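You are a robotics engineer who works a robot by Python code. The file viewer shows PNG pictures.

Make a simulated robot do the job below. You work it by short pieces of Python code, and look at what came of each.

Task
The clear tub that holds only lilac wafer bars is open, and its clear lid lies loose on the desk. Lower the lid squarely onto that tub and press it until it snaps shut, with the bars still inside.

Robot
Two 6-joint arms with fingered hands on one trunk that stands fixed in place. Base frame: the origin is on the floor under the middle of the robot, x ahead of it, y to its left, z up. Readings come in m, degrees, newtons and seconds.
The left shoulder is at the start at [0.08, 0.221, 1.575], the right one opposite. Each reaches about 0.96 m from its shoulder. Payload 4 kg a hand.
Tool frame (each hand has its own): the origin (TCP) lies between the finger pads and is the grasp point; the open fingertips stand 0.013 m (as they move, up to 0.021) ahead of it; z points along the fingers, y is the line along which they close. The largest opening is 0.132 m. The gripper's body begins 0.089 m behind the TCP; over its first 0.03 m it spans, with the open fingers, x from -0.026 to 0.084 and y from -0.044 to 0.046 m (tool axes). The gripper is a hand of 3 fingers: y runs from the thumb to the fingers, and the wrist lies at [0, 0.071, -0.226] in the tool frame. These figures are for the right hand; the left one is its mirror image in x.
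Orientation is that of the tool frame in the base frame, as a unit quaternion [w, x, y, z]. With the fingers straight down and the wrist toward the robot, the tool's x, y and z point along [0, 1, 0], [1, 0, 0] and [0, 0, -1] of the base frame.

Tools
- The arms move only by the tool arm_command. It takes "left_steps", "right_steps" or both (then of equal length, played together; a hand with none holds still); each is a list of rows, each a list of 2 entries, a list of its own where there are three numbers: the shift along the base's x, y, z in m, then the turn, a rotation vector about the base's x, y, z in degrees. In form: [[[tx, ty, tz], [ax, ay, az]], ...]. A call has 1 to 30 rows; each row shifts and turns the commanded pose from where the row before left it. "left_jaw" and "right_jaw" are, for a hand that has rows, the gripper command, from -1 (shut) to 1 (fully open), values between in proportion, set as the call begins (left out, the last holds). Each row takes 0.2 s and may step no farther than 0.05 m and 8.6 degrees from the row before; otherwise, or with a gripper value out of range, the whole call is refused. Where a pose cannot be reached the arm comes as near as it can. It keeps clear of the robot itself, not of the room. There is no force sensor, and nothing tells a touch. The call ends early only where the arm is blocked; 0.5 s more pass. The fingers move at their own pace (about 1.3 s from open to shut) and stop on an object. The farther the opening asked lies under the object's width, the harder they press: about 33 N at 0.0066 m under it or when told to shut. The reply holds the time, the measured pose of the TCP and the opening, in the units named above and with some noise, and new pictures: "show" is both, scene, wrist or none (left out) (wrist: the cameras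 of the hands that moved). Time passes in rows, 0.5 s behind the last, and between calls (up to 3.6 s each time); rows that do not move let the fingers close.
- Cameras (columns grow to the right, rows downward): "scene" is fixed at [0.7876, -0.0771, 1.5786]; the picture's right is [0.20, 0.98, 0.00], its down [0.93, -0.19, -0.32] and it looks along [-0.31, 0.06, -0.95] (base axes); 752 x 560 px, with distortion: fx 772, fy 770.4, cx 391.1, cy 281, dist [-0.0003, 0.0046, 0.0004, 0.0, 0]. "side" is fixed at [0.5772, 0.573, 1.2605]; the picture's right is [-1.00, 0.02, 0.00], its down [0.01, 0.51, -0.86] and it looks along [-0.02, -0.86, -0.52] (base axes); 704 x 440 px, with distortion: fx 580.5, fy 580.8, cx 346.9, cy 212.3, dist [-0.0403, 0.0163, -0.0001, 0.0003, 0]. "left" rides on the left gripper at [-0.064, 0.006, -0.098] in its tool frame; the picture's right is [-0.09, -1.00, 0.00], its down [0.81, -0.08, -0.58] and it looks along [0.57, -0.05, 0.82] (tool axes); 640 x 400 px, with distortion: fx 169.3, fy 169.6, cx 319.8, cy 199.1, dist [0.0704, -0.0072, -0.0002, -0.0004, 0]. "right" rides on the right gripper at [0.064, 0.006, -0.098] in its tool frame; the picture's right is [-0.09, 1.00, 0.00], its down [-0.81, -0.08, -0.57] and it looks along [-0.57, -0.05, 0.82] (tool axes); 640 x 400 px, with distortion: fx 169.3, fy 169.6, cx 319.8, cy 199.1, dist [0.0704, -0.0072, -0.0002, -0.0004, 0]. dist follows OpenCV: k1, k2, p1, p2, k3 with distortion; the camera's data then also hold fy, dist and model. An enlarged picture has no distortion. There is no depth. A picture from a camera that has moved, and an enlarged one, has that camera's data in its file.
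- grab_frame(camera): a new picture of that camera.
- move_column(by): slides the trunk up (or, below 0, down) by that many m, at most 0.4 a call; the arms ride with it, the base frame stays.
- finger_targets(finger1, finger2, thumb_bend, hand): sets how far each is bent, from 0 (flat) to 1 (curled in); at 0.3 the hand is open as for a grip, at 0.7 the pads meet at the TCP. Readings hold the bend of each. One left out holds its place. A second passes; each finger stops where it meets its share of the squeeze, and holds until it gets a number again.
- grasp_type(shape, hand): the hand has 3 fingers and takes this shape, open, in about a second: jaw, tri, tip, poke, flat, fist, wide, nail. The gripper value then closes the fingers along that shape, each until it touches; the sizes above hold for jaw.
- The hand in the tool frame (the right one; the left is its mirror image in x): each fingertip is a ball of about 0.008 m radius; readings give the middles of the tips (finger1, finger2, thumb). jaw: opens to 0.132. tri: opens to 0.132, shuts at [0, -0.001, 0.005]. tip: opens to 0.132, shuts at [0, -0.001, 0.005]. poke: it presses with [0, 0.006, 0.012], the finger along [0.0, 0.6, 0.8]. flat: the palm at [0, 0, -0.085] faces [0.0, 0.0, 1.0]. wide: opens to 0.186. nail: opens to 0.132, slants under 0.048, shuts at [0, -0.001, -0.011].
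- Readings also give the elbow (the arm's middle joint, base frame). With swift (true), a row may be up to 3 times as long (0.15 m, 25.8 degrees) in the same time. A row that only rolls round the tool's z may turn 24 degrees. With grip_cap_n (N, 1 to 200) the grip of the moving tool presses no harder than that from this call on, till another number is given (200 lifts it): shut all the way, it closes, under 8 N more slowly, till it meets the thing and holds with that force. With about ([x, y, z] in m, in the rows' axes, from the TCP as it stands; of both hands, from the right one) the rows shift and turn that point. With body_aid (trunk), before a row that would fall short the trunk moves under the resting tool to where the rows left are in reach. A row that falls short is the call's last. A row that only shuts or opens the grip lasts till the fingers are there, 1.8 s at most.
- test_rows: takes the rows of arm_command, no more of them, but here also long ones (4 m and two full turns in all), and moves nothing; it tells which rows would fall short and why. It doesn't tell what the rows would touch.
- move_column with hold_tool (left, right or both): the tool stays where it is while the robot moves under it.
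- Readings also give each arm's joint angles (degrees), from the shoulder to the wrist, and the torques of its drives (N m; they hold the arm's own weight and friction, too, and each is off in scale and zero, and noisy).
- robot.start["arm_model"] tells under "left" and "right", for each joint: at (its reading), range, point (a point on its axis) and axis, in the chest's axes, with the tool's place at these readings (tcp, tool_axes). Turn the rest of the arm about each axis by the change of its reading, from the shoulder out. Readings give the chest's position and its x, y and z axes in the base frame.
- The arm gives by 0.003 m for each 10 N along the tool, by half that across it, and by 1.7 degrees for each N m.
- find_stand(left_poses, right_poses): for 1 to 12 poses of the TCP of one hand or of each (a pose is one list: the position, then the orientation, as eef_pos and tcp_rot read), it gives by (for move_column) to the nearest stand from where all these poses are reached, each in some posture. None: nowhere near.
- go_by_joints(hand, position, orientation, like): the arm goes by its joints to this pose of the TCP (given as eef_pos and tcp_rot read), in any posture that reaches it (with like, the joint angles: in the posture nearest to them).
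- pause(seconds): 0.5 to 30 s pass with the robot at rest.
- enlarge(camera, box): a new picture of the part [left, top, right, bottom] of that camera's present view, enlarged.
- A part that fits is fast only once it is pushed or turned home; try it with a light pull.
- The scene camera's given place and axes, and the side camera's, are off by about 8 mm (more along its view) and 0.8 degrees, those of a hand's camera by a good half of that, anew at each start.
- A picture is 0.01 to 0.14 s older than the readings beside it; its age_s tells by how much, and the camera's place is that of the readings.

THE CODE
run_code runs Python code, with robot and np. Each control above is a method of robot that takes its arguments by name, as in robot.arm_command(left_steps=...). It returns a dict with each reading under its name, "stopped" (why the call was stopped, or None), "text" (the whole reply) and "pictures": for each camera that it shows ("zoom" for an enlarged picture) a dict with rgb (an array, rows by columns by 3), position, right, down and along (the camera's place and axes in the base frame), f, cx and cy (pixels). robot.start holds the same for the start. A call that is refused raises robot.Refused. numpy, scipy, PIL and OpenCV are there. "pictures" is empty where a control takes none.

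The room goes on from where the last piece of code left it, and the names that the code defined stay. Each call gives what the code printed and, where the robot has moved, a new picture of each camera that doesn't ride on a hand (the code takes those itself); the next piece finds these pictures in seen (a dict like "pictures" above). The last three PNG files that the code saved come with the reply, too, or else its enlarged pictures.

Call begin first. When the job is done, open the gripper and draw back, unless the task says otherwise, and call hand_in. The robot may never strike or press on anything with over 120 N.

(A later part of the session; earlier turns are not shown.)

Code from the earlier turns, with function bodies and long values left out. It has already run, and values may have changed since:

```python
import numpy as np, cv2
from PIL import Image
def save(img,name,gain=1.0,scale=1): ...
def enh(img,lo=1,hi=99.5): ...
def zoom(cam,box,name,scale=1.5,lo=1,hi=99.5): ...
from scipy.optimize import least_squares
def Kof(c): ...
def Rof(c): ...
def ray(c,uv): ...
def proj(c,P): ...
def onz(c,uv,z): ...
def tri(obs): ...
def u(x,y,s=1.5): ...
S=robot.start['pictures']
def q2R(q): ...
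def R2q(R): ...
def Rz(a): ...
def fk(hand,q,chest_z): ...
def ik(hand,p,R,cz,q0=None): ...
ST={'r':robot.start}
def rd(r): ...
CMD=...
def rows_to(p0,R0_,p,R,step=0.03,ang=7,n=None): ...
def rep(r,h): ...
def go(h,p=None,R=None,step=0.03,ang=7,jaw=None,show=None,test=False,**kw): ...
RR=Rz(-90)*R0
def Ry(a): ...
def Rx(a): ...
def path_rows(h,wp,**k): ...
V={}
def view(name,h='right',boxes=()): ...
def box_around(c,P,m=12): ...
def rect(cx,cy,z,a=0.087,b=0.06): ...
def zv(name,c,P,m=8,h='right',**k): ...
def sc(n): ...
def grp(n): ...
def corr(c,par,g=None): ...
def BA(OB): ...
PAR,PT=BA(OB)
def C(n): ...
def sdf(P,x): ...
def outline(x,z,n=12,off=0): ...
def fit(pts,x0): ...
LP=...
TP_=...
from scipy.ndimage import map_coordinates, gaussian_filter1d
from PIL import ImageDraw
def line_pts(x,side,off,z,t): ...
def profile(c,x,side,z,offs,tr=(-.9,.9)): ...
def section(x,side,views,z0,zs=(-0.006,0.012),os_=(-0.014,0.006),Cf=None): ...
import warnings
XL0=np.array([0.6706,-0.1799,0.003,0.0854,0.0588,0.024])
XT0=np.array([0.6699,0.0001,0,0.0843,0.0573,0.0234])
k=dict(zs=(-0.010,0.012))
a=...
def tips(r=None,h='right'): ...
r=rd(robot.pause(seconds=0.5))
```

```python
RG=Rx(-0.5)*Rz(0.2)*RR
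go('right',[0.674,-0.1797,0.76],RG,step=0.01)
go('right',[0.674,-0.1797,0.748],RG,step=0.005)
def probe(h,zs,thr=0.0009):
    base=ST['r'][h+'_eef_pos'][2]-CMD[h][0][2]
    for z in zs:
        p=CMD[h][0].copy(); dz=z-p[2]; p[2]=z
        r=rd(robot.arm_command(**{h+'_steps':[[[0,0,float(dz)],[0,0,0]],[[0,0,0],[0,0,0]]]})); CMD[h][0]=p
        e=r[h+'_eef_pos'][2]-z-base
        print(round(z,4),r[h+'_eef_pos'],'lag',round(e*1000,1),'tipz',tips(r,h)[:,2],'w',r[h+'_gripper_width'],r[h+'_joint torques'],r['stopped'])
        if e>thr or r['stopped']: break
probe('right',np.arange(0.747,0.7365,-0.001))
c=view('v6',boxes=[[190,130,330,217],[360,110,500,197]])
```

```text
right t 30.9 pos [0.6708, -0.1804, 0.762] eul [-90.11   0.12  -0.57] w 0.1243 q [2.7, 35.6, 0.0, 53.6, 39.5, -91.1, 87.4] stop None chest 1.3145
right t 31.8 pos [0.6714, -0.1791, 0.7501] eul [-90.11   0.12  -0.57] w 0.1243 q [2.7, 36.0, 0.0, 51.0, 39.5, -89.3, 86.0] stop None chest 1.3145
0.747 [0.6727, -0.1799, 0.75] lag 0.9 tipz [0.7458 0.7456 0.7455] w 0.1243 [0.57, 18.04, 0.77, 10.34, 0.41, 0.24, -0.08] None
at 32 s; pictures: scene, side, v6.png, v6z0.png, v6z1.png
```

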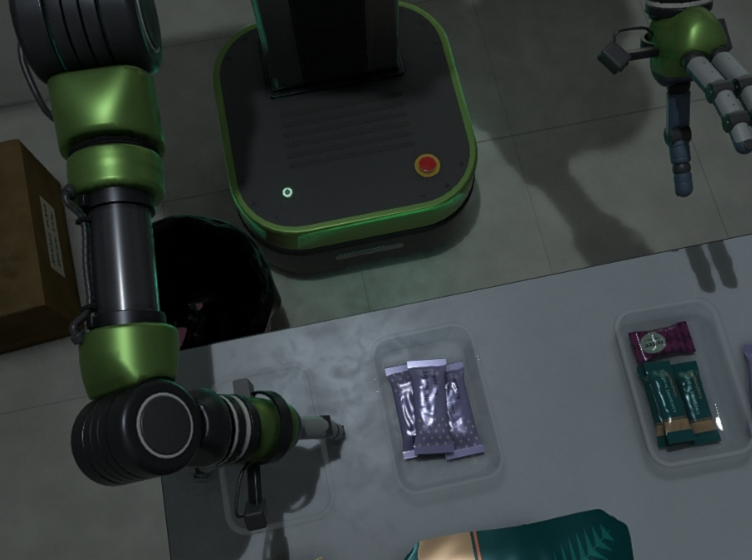

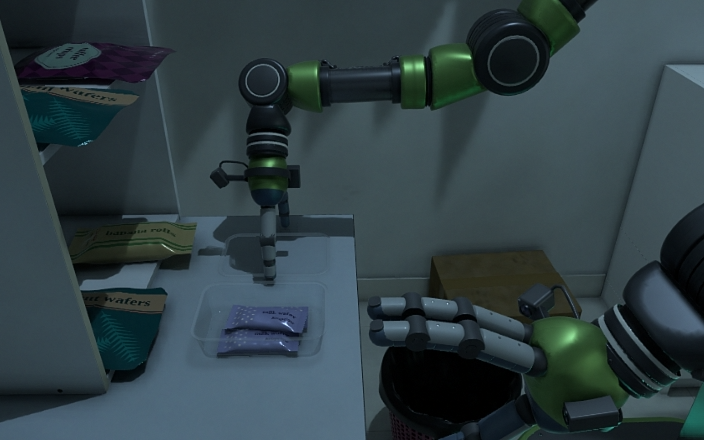

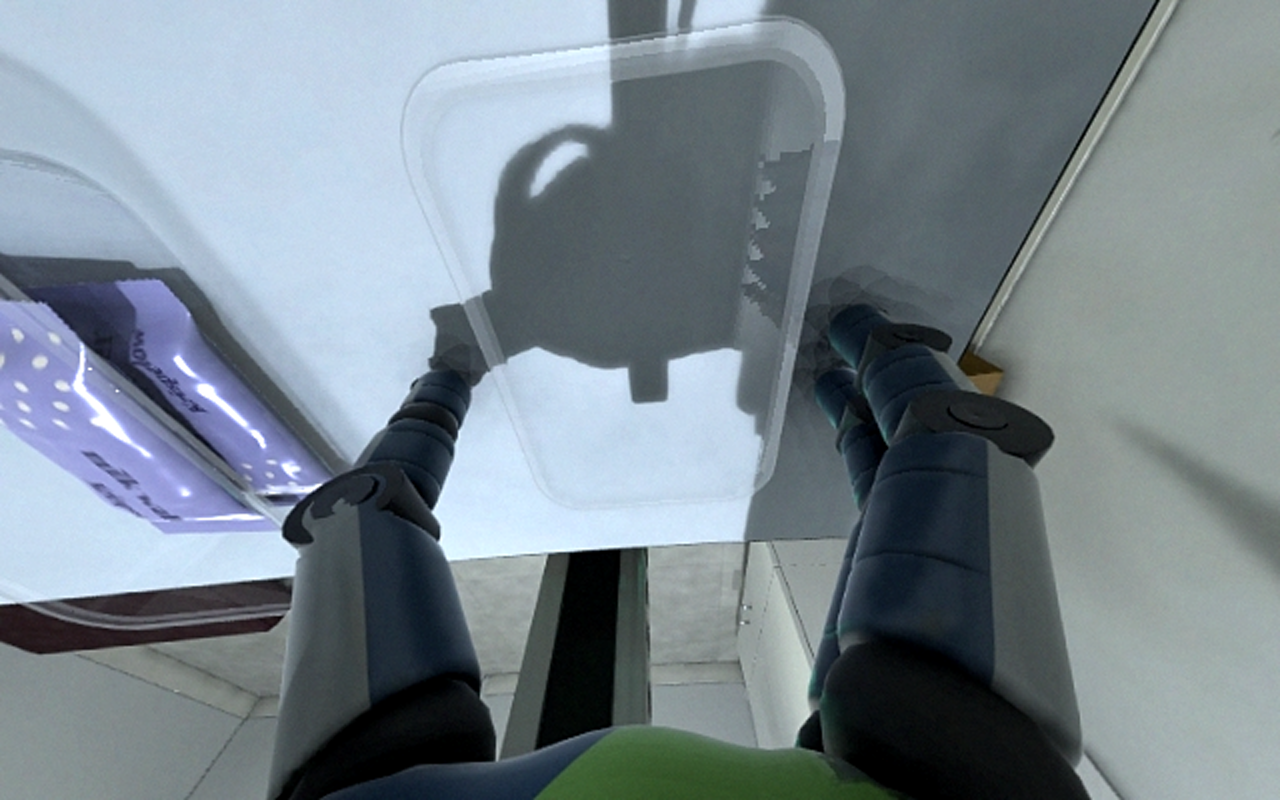

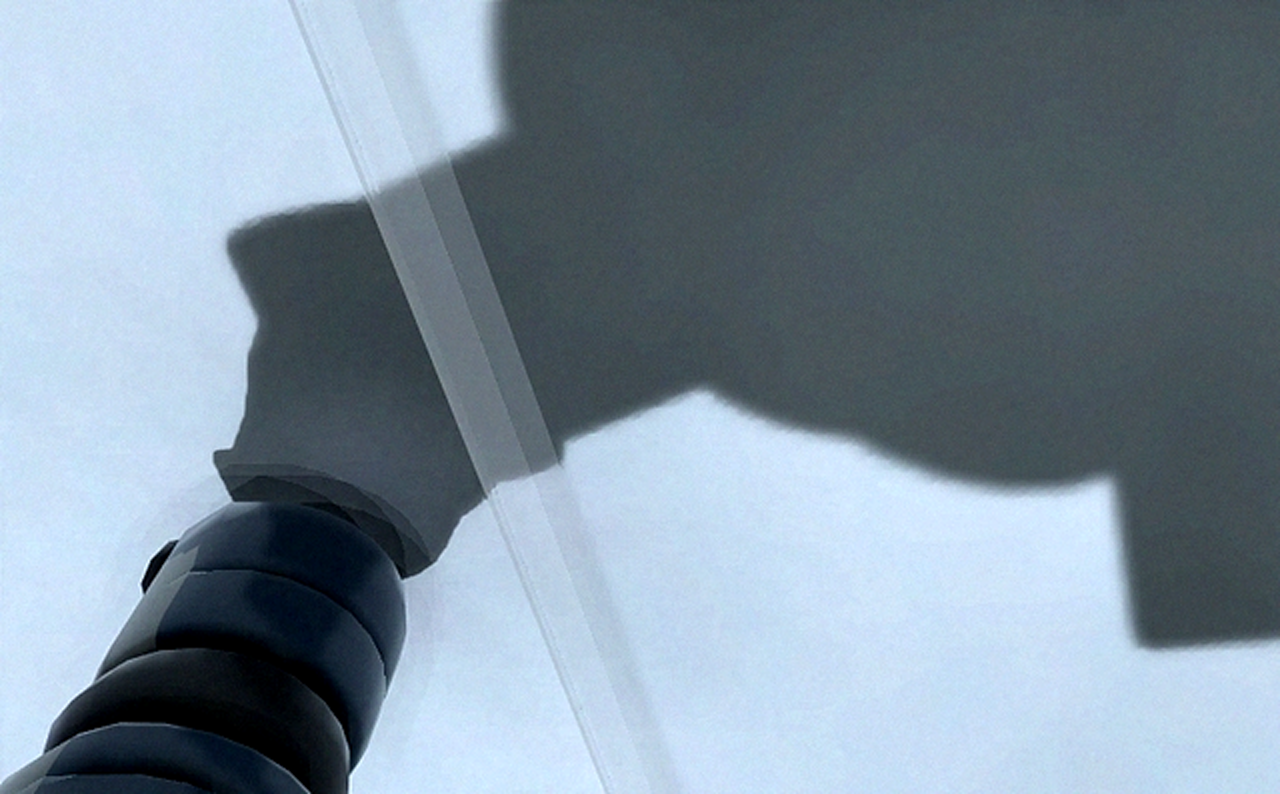

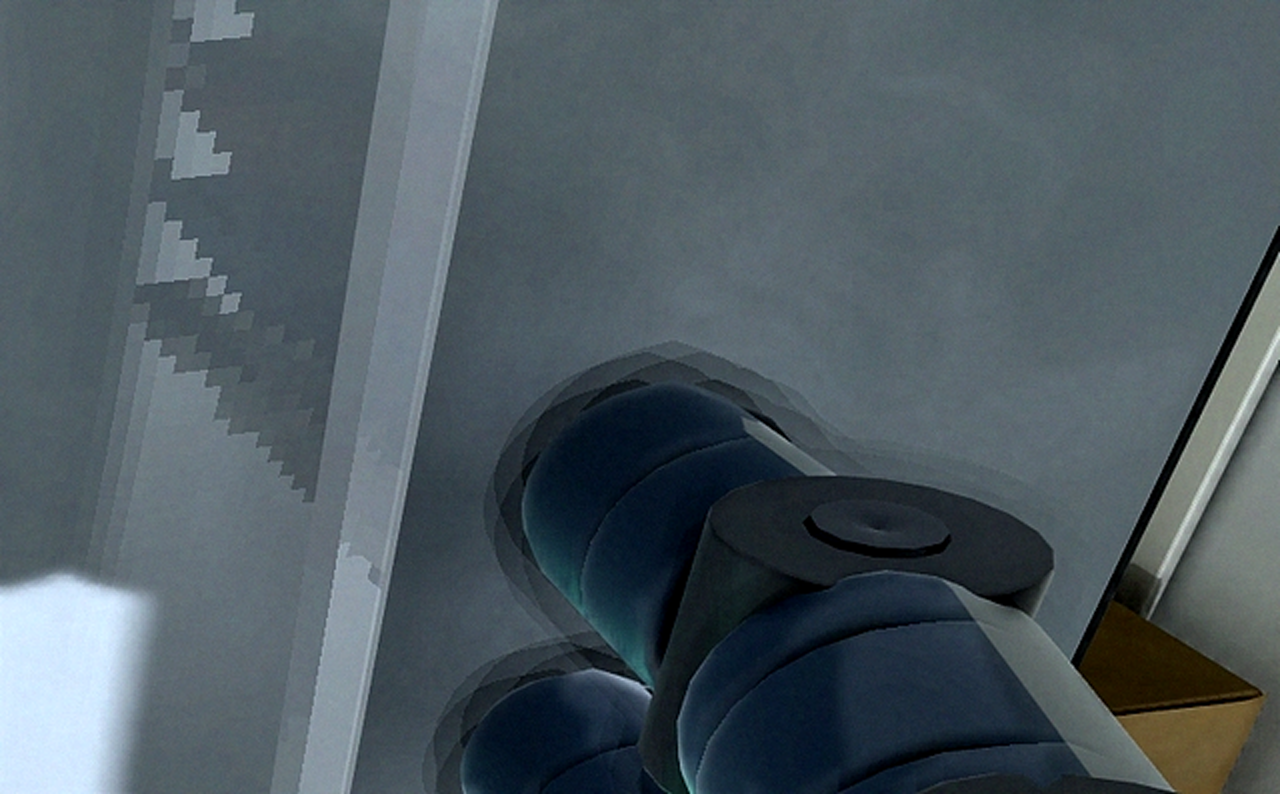

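```python
probe('right',np.arange(0.7455,0.735,-0.0015),thr=0.0015)
```

```text
0.7455 [0.6708, -0.1801, 0.7486] lag 0.1 tipz [0.7442 0.7441 0.7442] w 0.1243 [1.21, 17.67, 0.93, 10.26, 0.4, 0.22, -0.09] None
0.744 [0.6719, -0.1806, 0.7456] lag -1.4 tipz [0.7414 0.7412 0.7411] w 0.1243 [0.37, 18.41, 0.86, 10.26, 0.39, 0.25, -0.09] None
0.7425 [0.6719, -0.1798, 0.7444] lag -1.1 tipz [0.7402 0.74   0.7399] w 0.1243 [0.38, 18.55, 0.83, 10.27, 0.38, 0.22, -0.09] None
0.741 [0.671, -0.1803, 0.743] lag -1.0 tipz [0.7386 0.7385 0.7386] w 0.1243 [0.84, 18.03, 0.93, 9.96, 0.42, 0.39, -0.12] None
0.7395 [0.6718, -0.1796, 0.7421] lag -0.4 tipz [0.7377 0.7376 0.7377] w 0.1243 [0.28, 17.63, 0.7, 9.38, 0.21, 0.3, -0.05] None
0.738 [0.6719, -0.1793, 0.7416] lag 0.6 tipz [0.7373 0.7367 0.7374] w 0.1243 [0.8, 16.68, 0.97, 8.74, 0.25, 0.36, -0.08] None
0.7365 [0.6721, -0.1795, 0.7417] lag 2.2 tipz [0.7363 0.7361 0.7375] w 0.1264 [0.89, 14.95, 0.72, 7.64, -0.19, 0.65, -0.1] None
at 37 s; pictures: scene, side
```

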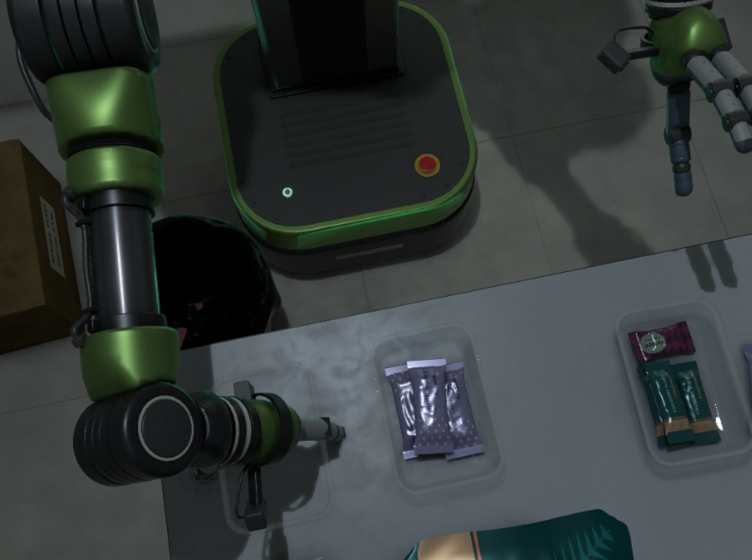

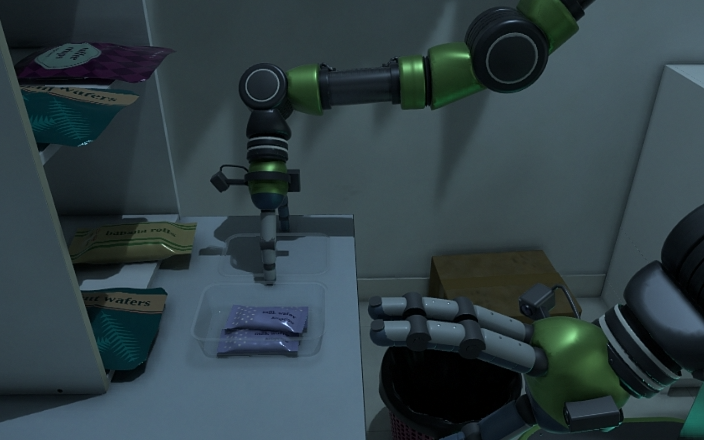

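```python
go('right',[0.674,-0.1797,0.7388],RG)
r=rd(robot.arm_command(right_steps=[[[0,0,0],[0,0,0]]]*6,right_jaw=0.5,grip_cap_n=10)); rep(r,'right'); print(tips(),r['right_bend'],r['right_joint torques'])
r=rd(robot.pause(seconds=0.7)); rep(r,'right'); print(tips(),r['right_bend'],r['right_joint torques'])
c=view('v7',boxes=[[190,130,330,217],[360,110,500,197]])
```

```text
right t 37.1 pos [0.6722, -0.1794, 0.7418] eul [-90.     0.11  -0.34] w 0.1257 q [2.8, 36.6, 0.0, 48.4, 39.7, -87.9, 84.7] stop None chest 1.3156
right t 38.5 pos [0.6725, -0.1797, 0.7426] eul [-89.66  -0.    -0.57] w 0.1051 q [2.7, 36.5, 0.0, 48.7, 39.4, -88.1, 84.6] stop None chest 1.3156
[[ 0.685  -0.2417  0.7378]
 [ 0.6608 -0.2419  0.7384]
 [ 0.6728 -0.1173  0.7377]] [0.37, 0.37, 0.38] [0.57, 15.18, 1.08, 8.29, 0.1, 0.08, -0.01]
right t 39.2 pos [0.6725, -0.1797, 0.7426] eul [-89.66  -0.    -0.69] w 0.1053 q [2.7, 36.5, 0.0, 48.7, 39.4, -88.1, 84.6] stop None chest 1.3156
[[ 0.685  -0.2417  0.7379]
 [ 0.6608 -0.2419  0.7385]
 [ 0.6728 -0.1174  0.7376]] [0.37, 0.37, 0.38] [0.38, 15.05, 1.1, 8.22, 0.13, 0.04, -0.05]
at 39 s; pictures: scene, side, v7.png, v7z0.png, v7z1.png
```

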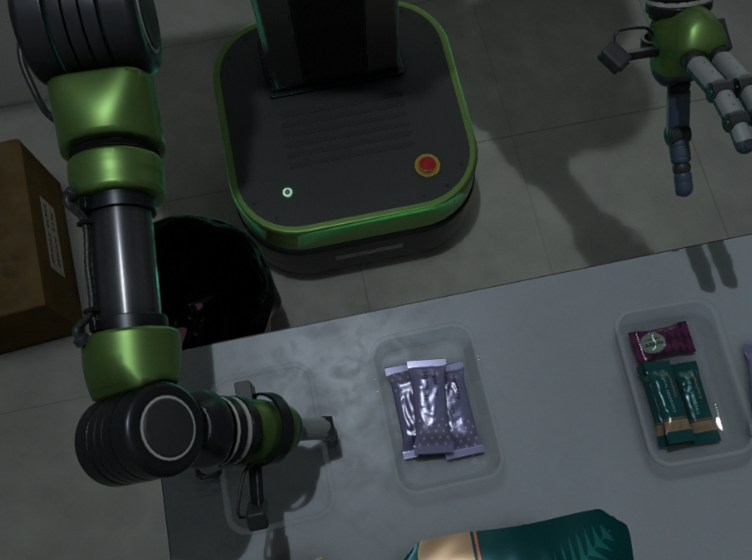

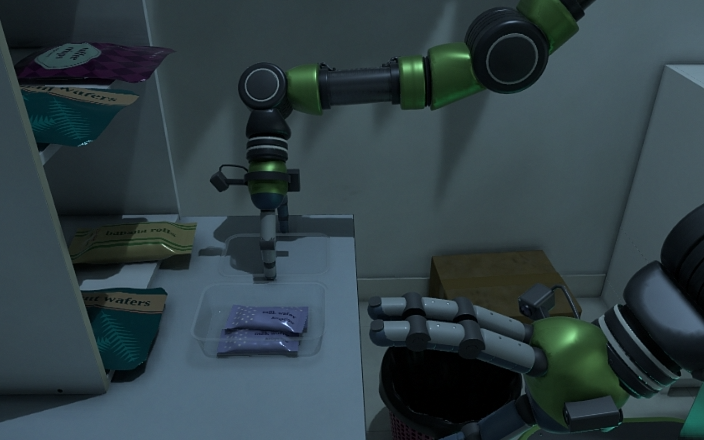

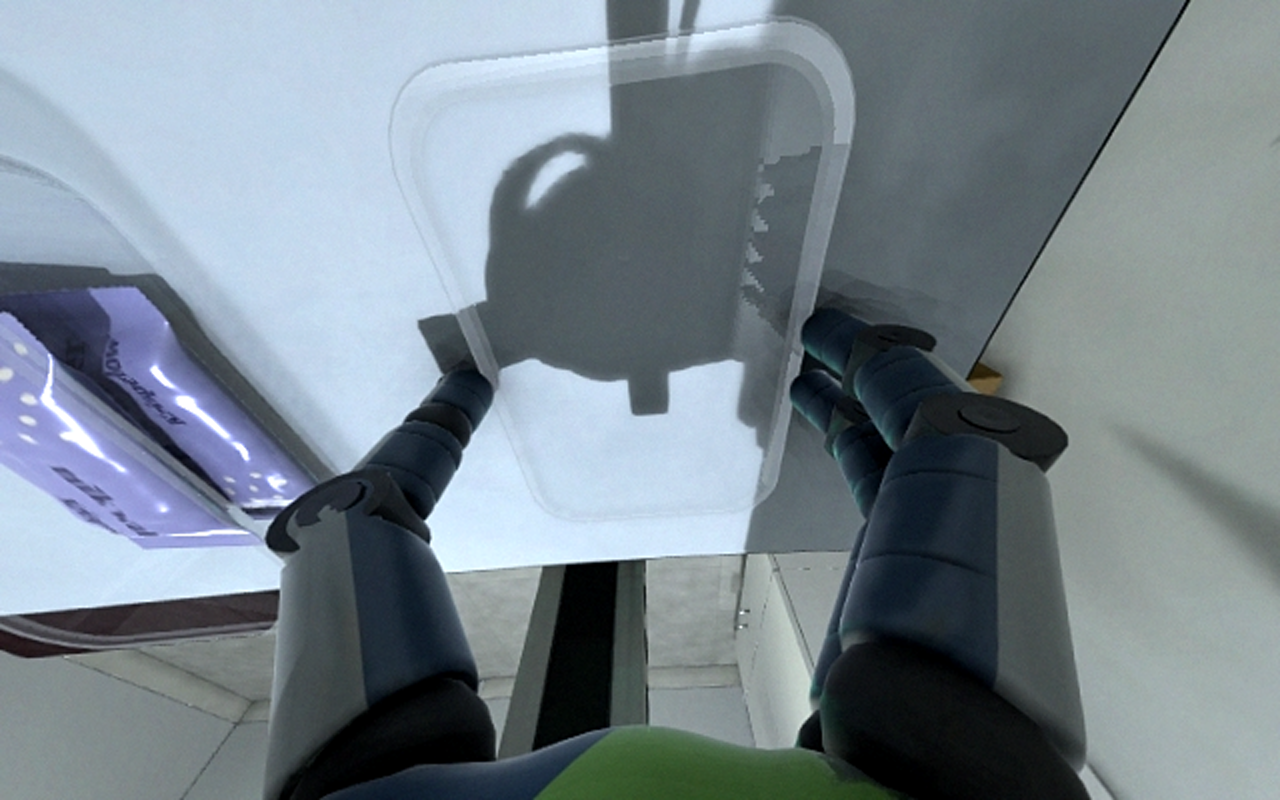

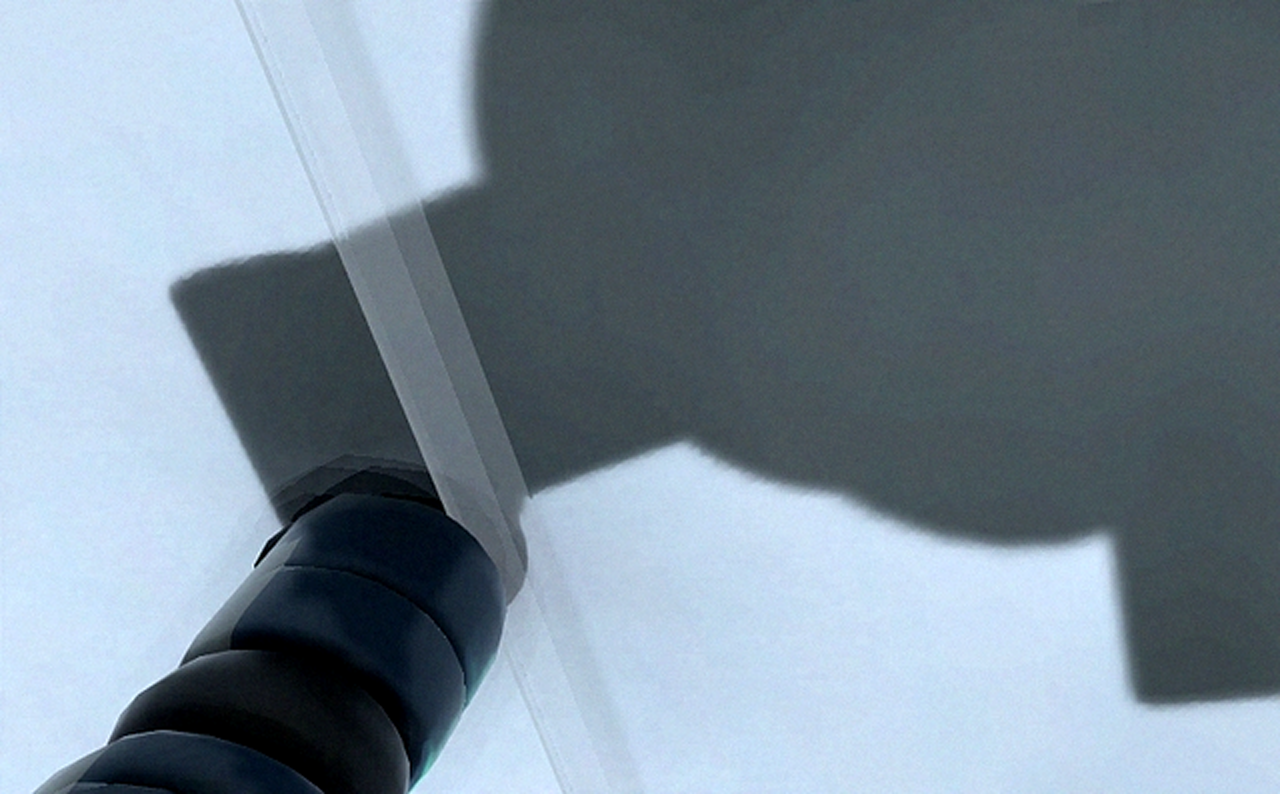

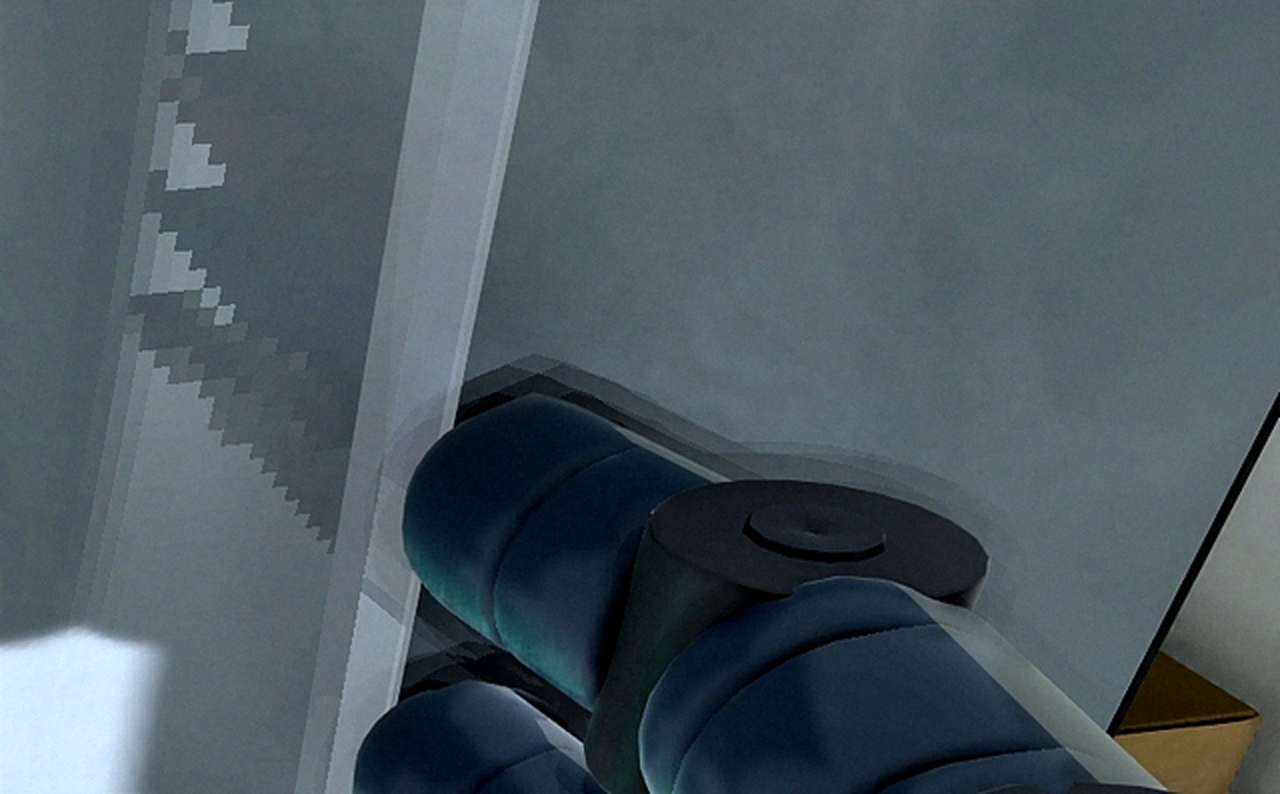

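```python
go('right',[0.674,-0.1797,0.751],RG,step=0.0015)
r=rd(robot.pause(seconds=0.5)); rep(r,'right'); print(tips(),r['right_bend'],r['right_joint torques'])
c=view('v8')
zoom('side',[215,215,340,293],'sl1')
```

```text
right t 41.3 pos [0.6714, -0.179, 0.754] eul [-89.43   0.11  -0.69] w 0.0979 q [2.6, 35.8, 0.0, 51.7, 39.4, -90.0, 86.1] stop None chest 1.3152
right t 41.8 pos [0.6713, -0.179, 0.754] eul [-89.43   0.11  -0.69] w 0.0981 q [2.6, 35.8, 0.0, 51.7, 39.4, -90.0, 86.1] stop None chest 1.3152
[[ 0.6834 -0.2355  0.7495]
 [ 0.6603 -0.2358  0.75  ]
 [ 0.6706 -0.1206  0.7496]] [0.4, 0.4, 0.4] [0.73, 18.2, 0.97, 10.51, 0.42, 0.18, -0.02]
sl1 (442, 704, 3) 3259.4 742.7 -14.0
at 42 s; pictures: scene, side, v8.png, sl1.png
```

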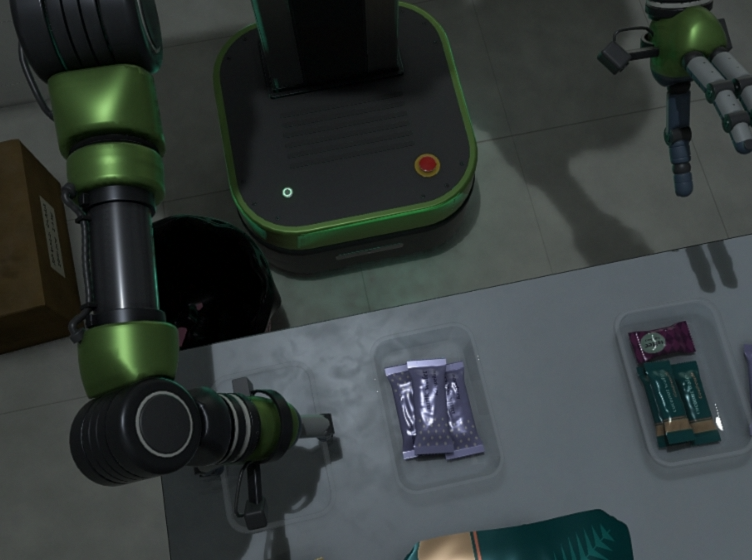

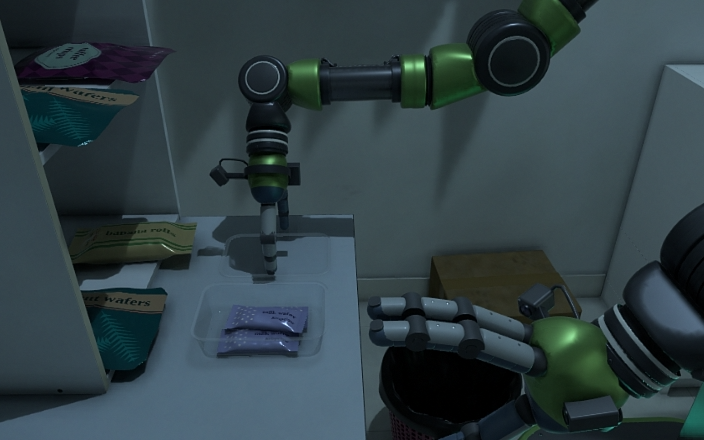

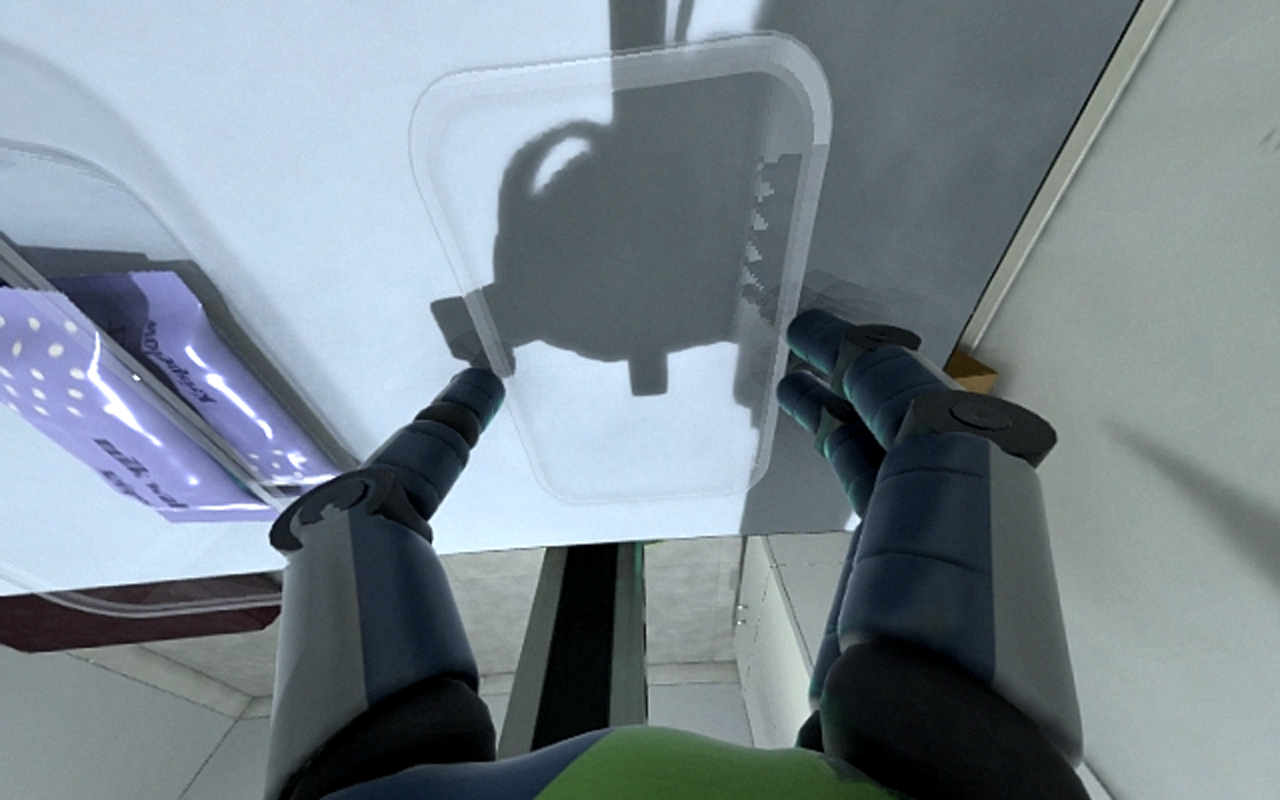

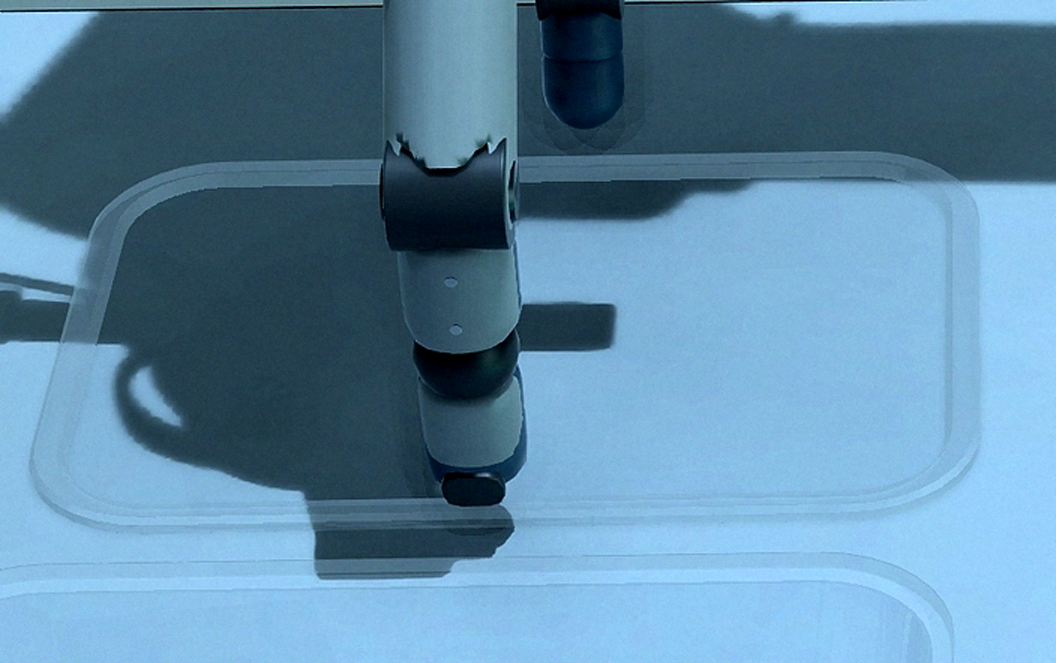

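```python
print('edge',onz(C('scene0'),[(148,357),(375,311),(600,265.5)],0.730))
print(onz(C('v1z1'),[u(0,748,2),u(600,708,2),u(1100,674,2)],0.730))
for cz in (1.315,1.36):
  for p in [(0.523,-0.18,0.735),(0.523,-0.18,0.77),(0.58,-0.18,0.81),(0.63,0,0.81),(0.63,0,0.78),(0.71,-0.18,0.74),(0.67,0,0.78)]:
    print(cz,p,ik('right',np.array(p),RR,cz,[6,38,0,38,40,-80,80]))
go('right',[0.705,-0.1797,0.757],RG,jaw=0.05,step=0.01,grip_cap_n=10)
r=rd(robot.pause(seconds=0.5)); rep(r,'right'); print(tips())
go('right',[0.705,-0.1797,0.749],RG,step=0.004)
probe('right',np.arange(0.7475,0.739,-0.0015),thr=0.0015)
```

```text
edge [[ 0.5462 -0.299   0.73  ]
 [ 0.5448 -0.0399  0.73  ]
 [ 0.5434  0.2277  0.73  ]]
[[ 0.5444 -0.0451  0.73  ]
 [ 0.5449 -0.182   0.73  ]
 [ 0.5456 -0.2904  0.73  ]]
1.315 (0.523, -0.18, 0.735) (array([  4.,   9.,   0.,  88.,  40., -98.,  92.]), 0.0)
1.315 (0.523, -0.18, 0.77) (array([   4.,   10.,    0.,   94.,   41., -103.,   96.]), 0.0)
1.315 (0.58, -0.18, 0.81) (array([   3.,   20.,    0.,   87.,   42., -105.,   98.]), 0.0)
1.315 (0.63, 0, 0.81) (array([-15.,  31.,   0.,  69.,  38., -88., 108.]), 0.0)
1.315 (0.63, 0, 0.78) (array([-15.,  31.,   0.,  64.,  39., -84., 105.]), 0.0)
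1.315 (0.71, -0.18, 0.74) (array([  3.,  53.,   0.,  17.,  41., -76.,  75.]), 0.0)
1.315 (0.67, 0, 0.78) (array([-14.,  39.,   0.,  50.,  39., -80., 100.]), 0.0)
1.36 (0.523, -0.18, 0.735) (array([  4.,  10.,   0.,  80.,  40., -93.,  87.]), 0.0)
1.36 (0.523, -0.18, 0.77) (array([  4.,   9.,   0.,  87.,  40., -97.,  91.]), 0.0)
1.36 (0.58, -0.18, 0.81) (array([  3.,  19.,   0.,  81.,  41., -99.,  94.]), 0.0)
1.36 (0.63, 0, 0.81) (array([-15.,  31.,   0.,  61.,  39., -82., 103.]), 0.0)
1.36 (0.63, 0, 0.78) (array([-15.,  32.,   0.,  55.,  39., -78., 100.]), 0.0)
1.36 (0.71, -0.18, 0.74) (array([  2.,  52.,   0.,  12.,  43., -69.,  69.]), 0.078)
1.36 (0.67, 0, 0.78) (array([-14.,  42.,   0.,  37.,  41., -73.,  94.]), 0.0)
right t 43.1 pos [0.7038, -0.1787, 0.7579] eul [-89.43   0.11  -0.57] w 0.0692 q [2.5, 44.3, 0.0, 37.5, 39.5, -85.5, 82.5] stop None chest 1.3152
right t 43.6 pos [0.7038, -0.1787, 0.7581] eul [-89.43   0.11  -0.69] w 0.0693 q [2.5, 44.3, 0.0, 37.6, 39.5, -85.5, 82.5] stop None chest 1.3152
[[ 0.7167 -0.2219  0.7533]
 [ 0.6925 -0.2208  0.7535]
 [ 0.7034 -0.1352  0.7528]]
right t 44.6 pos [0.7021, -0.1796, 0.7509] eul [-89.43   0.11  -0.57] w 0.0693 q [2.5, 45.0, 0.0, 34.9, 39.6, -84.0, 81.3] stop None chest 1.3152
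0.7475 [0.7024, -0.1789, 0.7501] lag 0.7 tipz [0.7452 0.7454 0.7449] w 0.0693 [0.68, 20.06, 0.94, 9.8, 0.45, 0.22, -0.1] None
0.746 [0.7039, -0.1794, 0.7485] lag 0.6 tipz [0.7436 0.7438 0.7433] w 0.0693 [0.54, 20.2, 1.04, 9.85, 0.43, 0.2, -0.09] None
0.7445 [0.7025, -0.1796, 0.747] lag 0.6 tipz [0.7419 0.7422 0.7419] w 0.069 [0.3, 18.72, 0.76, 9.1, 0.34, 0.35, -0.1] None
0.743 [0.7026, -0.1795, 0.7469] lag 2.0 tipz [0.7418 0.7421 0.7418] w 0.0688 [0.5, 17.78, 0.7, 7.94, 0.23, 0.56, -0.14] None
at 47 s; pictures: scene, side
```

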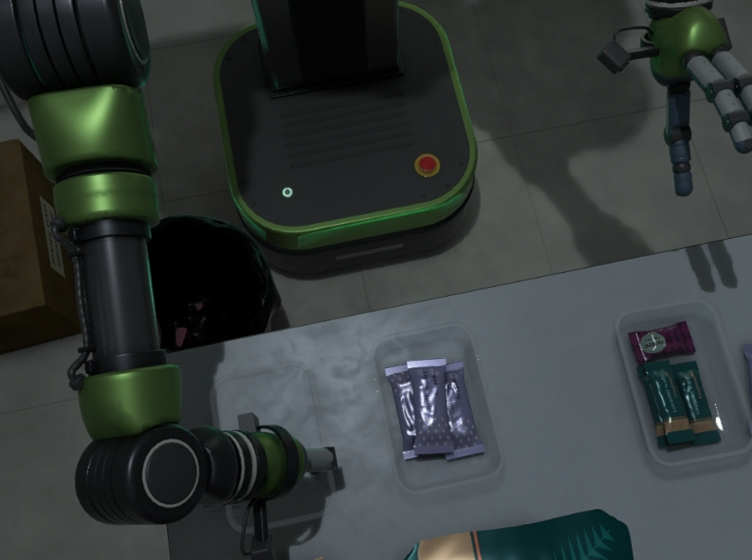

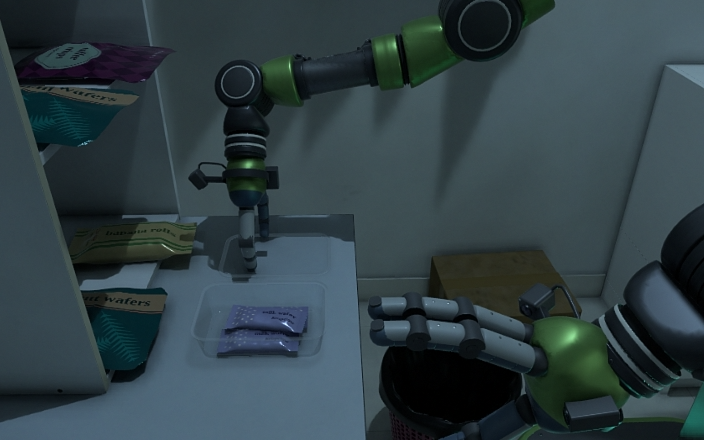

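```python
r=go('right',[0.665,-0.1797,0.7432],RG,step=0.004); print(r['right_joint torques'],tips())
def overlay(c,curves,name,scale=2,**k):
    im=cv2.resize(enh(c['rgb'],**k),None,fx=scale,fy=scale,interpolation=cv2.INTER_CUBIC)
    for P,col in curves:
        for p in (proj(c,P)+.5)*scale-.5:
            if np.all(np.abs(p)<5000): cv2.circle(im,(int(round(p[0])),int(round(p[1]))),1,col,-1)
    Image.fromarray(im).save(name+'.png')
XL=np.array([0.6695,-0.1794,0.003,0.085,0.0583,0.024]); XT=np.array([0.670,0.0003,0,0.0836,0.057,0.023])
def sh(x,dx=0,dy=0,dth=0): y=x.copy(); y[:3]+=[dx,dy,np.radians(dth)]; return y
c=view('v9'); overlay(C('v9'),[(outline(sh(XL,-0.04),0.733),(255,0,0))],'v9')
```

```text
right t 49.6 pos [0.6632, -0.18, 0.7473] eul [-89.66  -0.12  -0.46] w 0.0681 q [2.7, 34.2, 0.0, 53.4, 39.4, -90.0, 86.0] stop None chest 1.3141
[0.56, 15.21, 0.86, 9.17, 0.18, -0.21, 0.07] [[ 0.6755 -0.2225  0.7433]
 [ 0.6516 -0.2229  0.7426]
 [ 0.663  -0.137   0.7437]]
at 50 s; pictures: scene, side, v9.png
```

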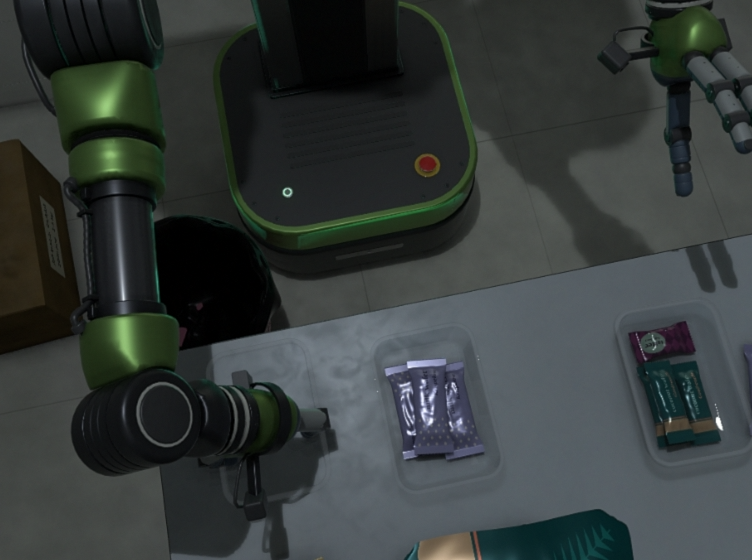

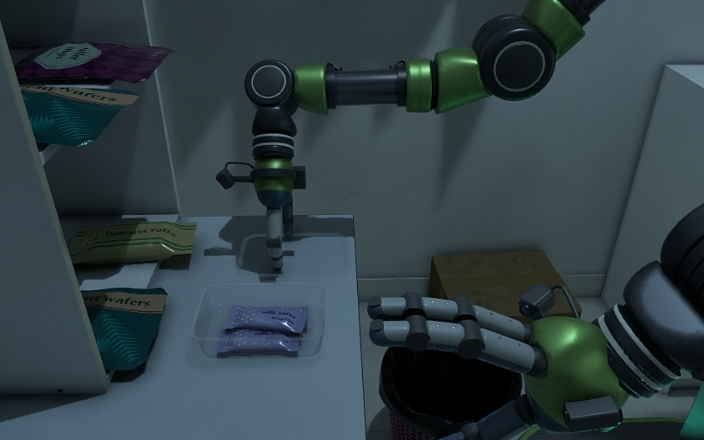

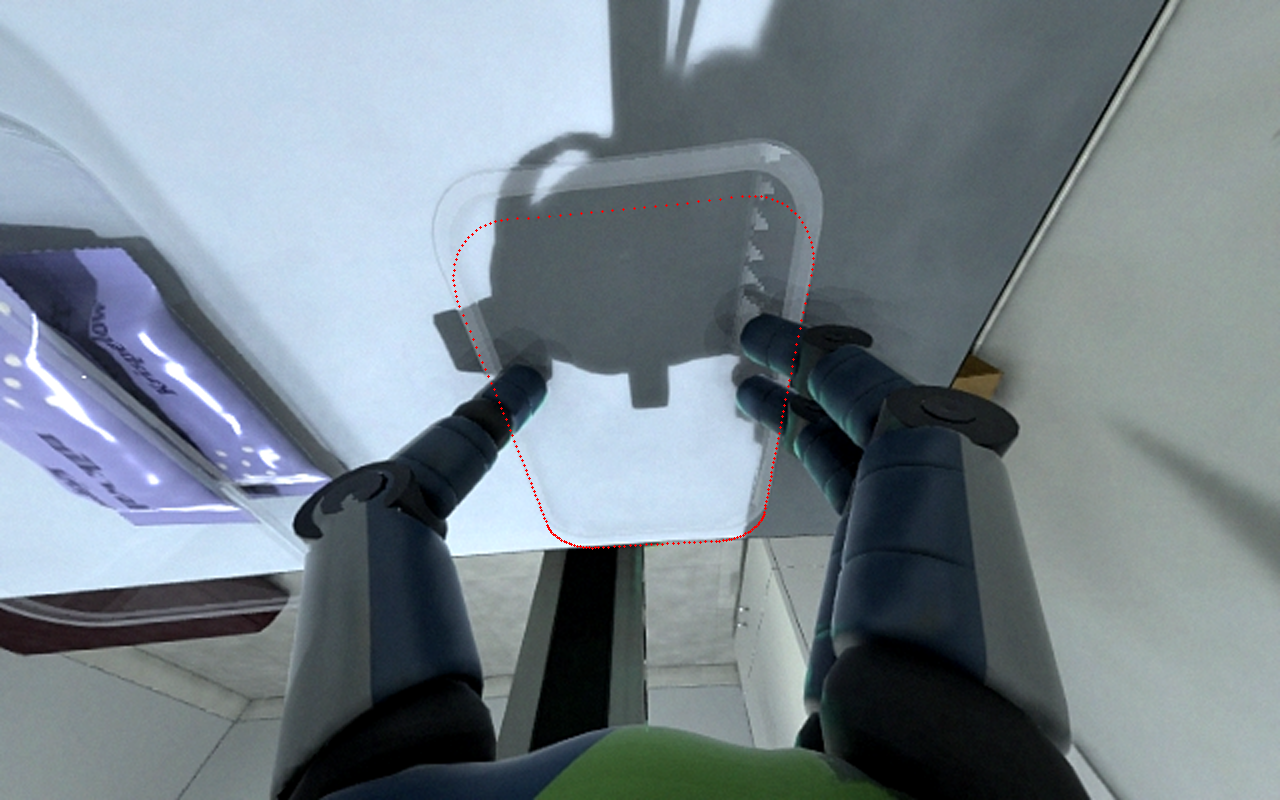

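```python
from scipy.optimize import minimize
def gradmap(c,s=1.0):
    g=cv2.GaussianBlur(np.log(c['rgb'].astype(np.float32).mean(2)+8),(0,0),s)
    gx=cv2.Sobel(g,cv2.CV_32F,1,0)/8; gy=cv2.Sobel(g,cv2.CV_32F,0,1)/8
    m=np.hypot(gx,gy); k=np.minimum(1,0.012/(m+1e-9)); return gx*k,gy*k
def score(cs,G,curves):
    tot=0
    for c,(gx,gy) in zip(cs,G):
        for P in curves:
            uv=proj(c,P); t=np.roll(uv,-1,0)-np.roll(uv,1,0); L=np.linalg.norm(t,axis=1)+1e-9; n=np.c_[-t[:,1],t[:,0]]/L[:,None]
            a=map_coordinates(gx,[uv[:,1],uv[:,0]],order=1)*n[:,0]+map_coordinates(gy,[uv[:,1],uv[:,0]],order=1)*n[:,1]
            tot+=np.abs(gaussian_filter1d(a,1.5,mode='wrap')).mean()
    return tot*1000
def lid_curves(x,zb):
    return [outline(x,zb+0.0028,n=8,off=0),outline(x,zb+0.0008,n=8,off=-0.0066),outline(x,zb+0.0035,n=8,off=-0.0051)]
def track(cs,x0,zb,rng=0.02,curves=lid_curves):
    G=[gradmap(c,1.5) for c in cs]; best=[]
    base=curves(x0,zb)
    for dx in np.arange(-rng,rng+1e-9,0.001):
        for dy in np.arange(-0.004,0.0041,0.001):
            best.append((score(cs,G,[b+[dx,dy,0] for b in base]),dx,dy))
    best.sort(reverse=True); G=[gradmap(c,1.0) for c in cs]; out=[]
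    for b in best[:4]:
      for th in (-1,0,1):
        s0=np.array([b[1]*1000,b[2]*1000,th])
        r=minimize(lambda v:-score(cs,G,curves(sh(x0,v[0]/1000,v[1]/1000,v[2]),zb)),s0,method='Nelder-Mead',options=dict(initial_simplex=np.vstack([s0,s0+np.eye(3)*0.7]),xatol=0.05,fatol=0.01,maxfev=80)); out.append((r.fun,r.x))
    out.sort(key=lambda a:a[0]); v=out[0][1]; x=sh(x0,v[0]/1000,v[1]/1000,v[2]); print('fit',x[:2],'yaw',round(np.degrees(x[2]),2),'score',round(-out[0][0],1)); return x
def fz(name,cam,P,m=8):
    c=corr(dict(S[cam],cam=cam),PAR); zv(name,c,P,m,h=cam); return C(name)
def see_lid(tag,x0,rng=0.02):
    P=rect(x0[0],x0[1],0.732,0.085+rng/2,0.06)
    c=view(tag); zv(tag+'l',c,P,m=2); a=C(tag+'l'); b=fz('sc'+tag,'scene',P); d=fz('si'+tag,'side',P)
    x=track([a,b,d],x0,0.730,rng); cv=[(outline(x,0.733),(255,0,0))]
    overlay(b,cv,'o1',1); overlay(d,cv,'o2',1); overlay(a,cv,'o3',2); return x
XL1=see_lid('v10',sh(XL,-0.025),0.012)
```

```text
fit [ 0.6421 -0.1784] yaw 0.34 score 64.3
at 50 s; pictures: o1.png, o2.png, o3.png
```

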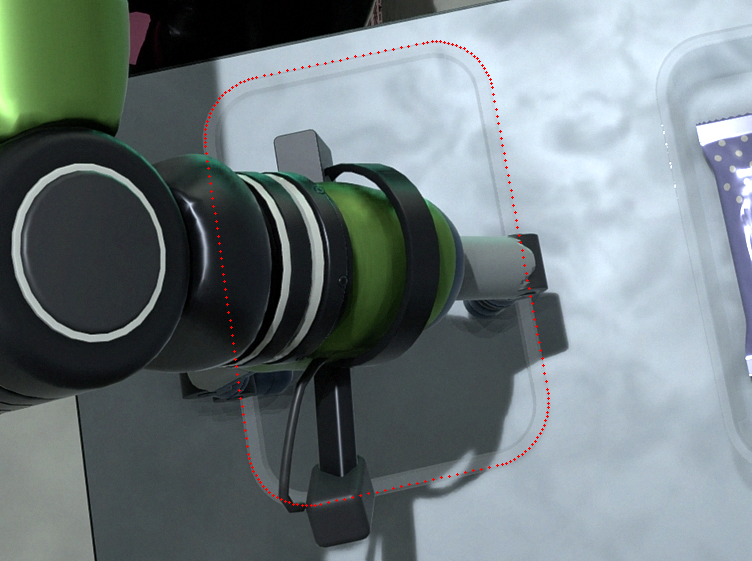

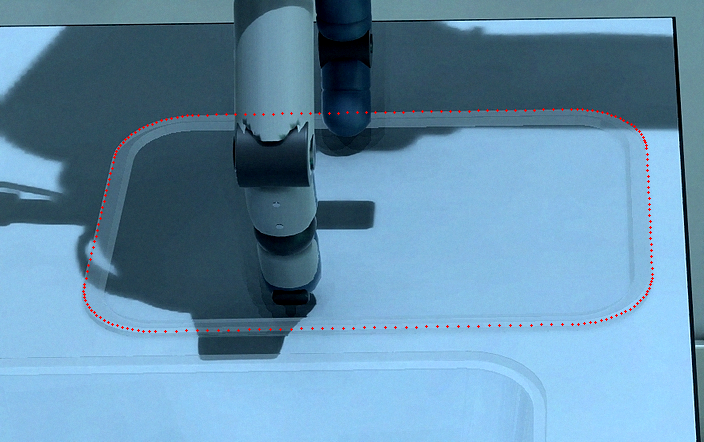

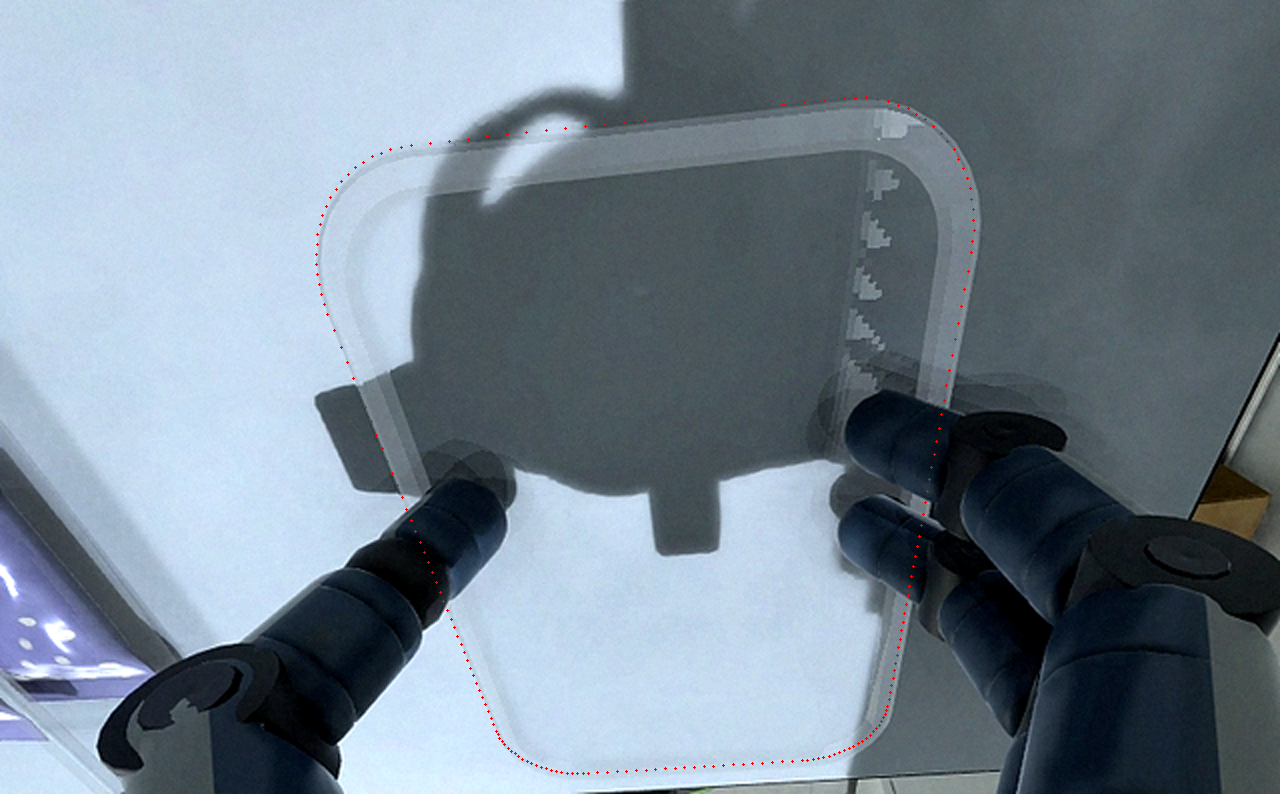

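```python
go('right',[0.665,-0.179,0.753],RG,step=0.004)
go('right',[0.697,-0.179,0.751],RG,step=0.01,jaw=0.2)
go('right',[0.697,-0.179,0.7432],RG,step=0.003); print(ST['r']['right_joint torques'],tips())
r=go('right',[0.647,-0.179,0.7432],RG,step=0.004); print(r['right_joint torques'],tips())
XL2=see_lid('v11',sh(XL1,-0.04),0.014)
```

```text
right t 50.7 pos [0.6634, -0.1795, 0.7545] eul [-89.54   0.11  -0.57] w 0.0704 q [2.7, 33.8, 0.0, 55.5, 39.4, -91.4, 87.2] stop None chest 1.3161
right t 51.9 pos [0.6949, -0.1801, 0.7536] eul [-89.54   0.23  -0.46] w 0.0795 q [2.5, 42.1, 0.0, 40.7, 39.5, -86.3, 83.2] stop None chest 1.3161
right t 52.9 pos [0.6947, -0.1798, 0.7468] eul [-89.54  -0.    -0.46] w 0.0794 q [2.5, 42.9, 0.0, 37.9, 39.8, -84.8, 81.8] stop None chest 1.3162
[1.05, 17.78, 0.99, 8.65, 0.16, 0.37, -0.06] [[ 0.7073 -0.2261  0.742 ]
 [ 0.6838 -0.2272  0.743 ]
 [ 0.6944 -0.1303  0.7432]]
right t 55.9 pos [0.6457, -0.1802, 0.7471] eul [-89.54  -0.12  -0.34] w 0.0791 q [2.8, 30.6, 0.0, 59.5, 39.7, -92.0, 87.5] stop None chest 1.3161
[0.05, 14.16, 0.89, 8.66, 0.05, -0.21, 0.06] [[ 0.6586 -0.2277  0.7428]
 [ 0.6344 -0.2286  0.7422]
 [ 0.6454 -0.1307  0.7436]]
fit [ 0.6144 -0.1774] yaw 0.7 score 71.7
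at 56 s; pictures: scene, side, o1.png, o2.png, o3.png
```

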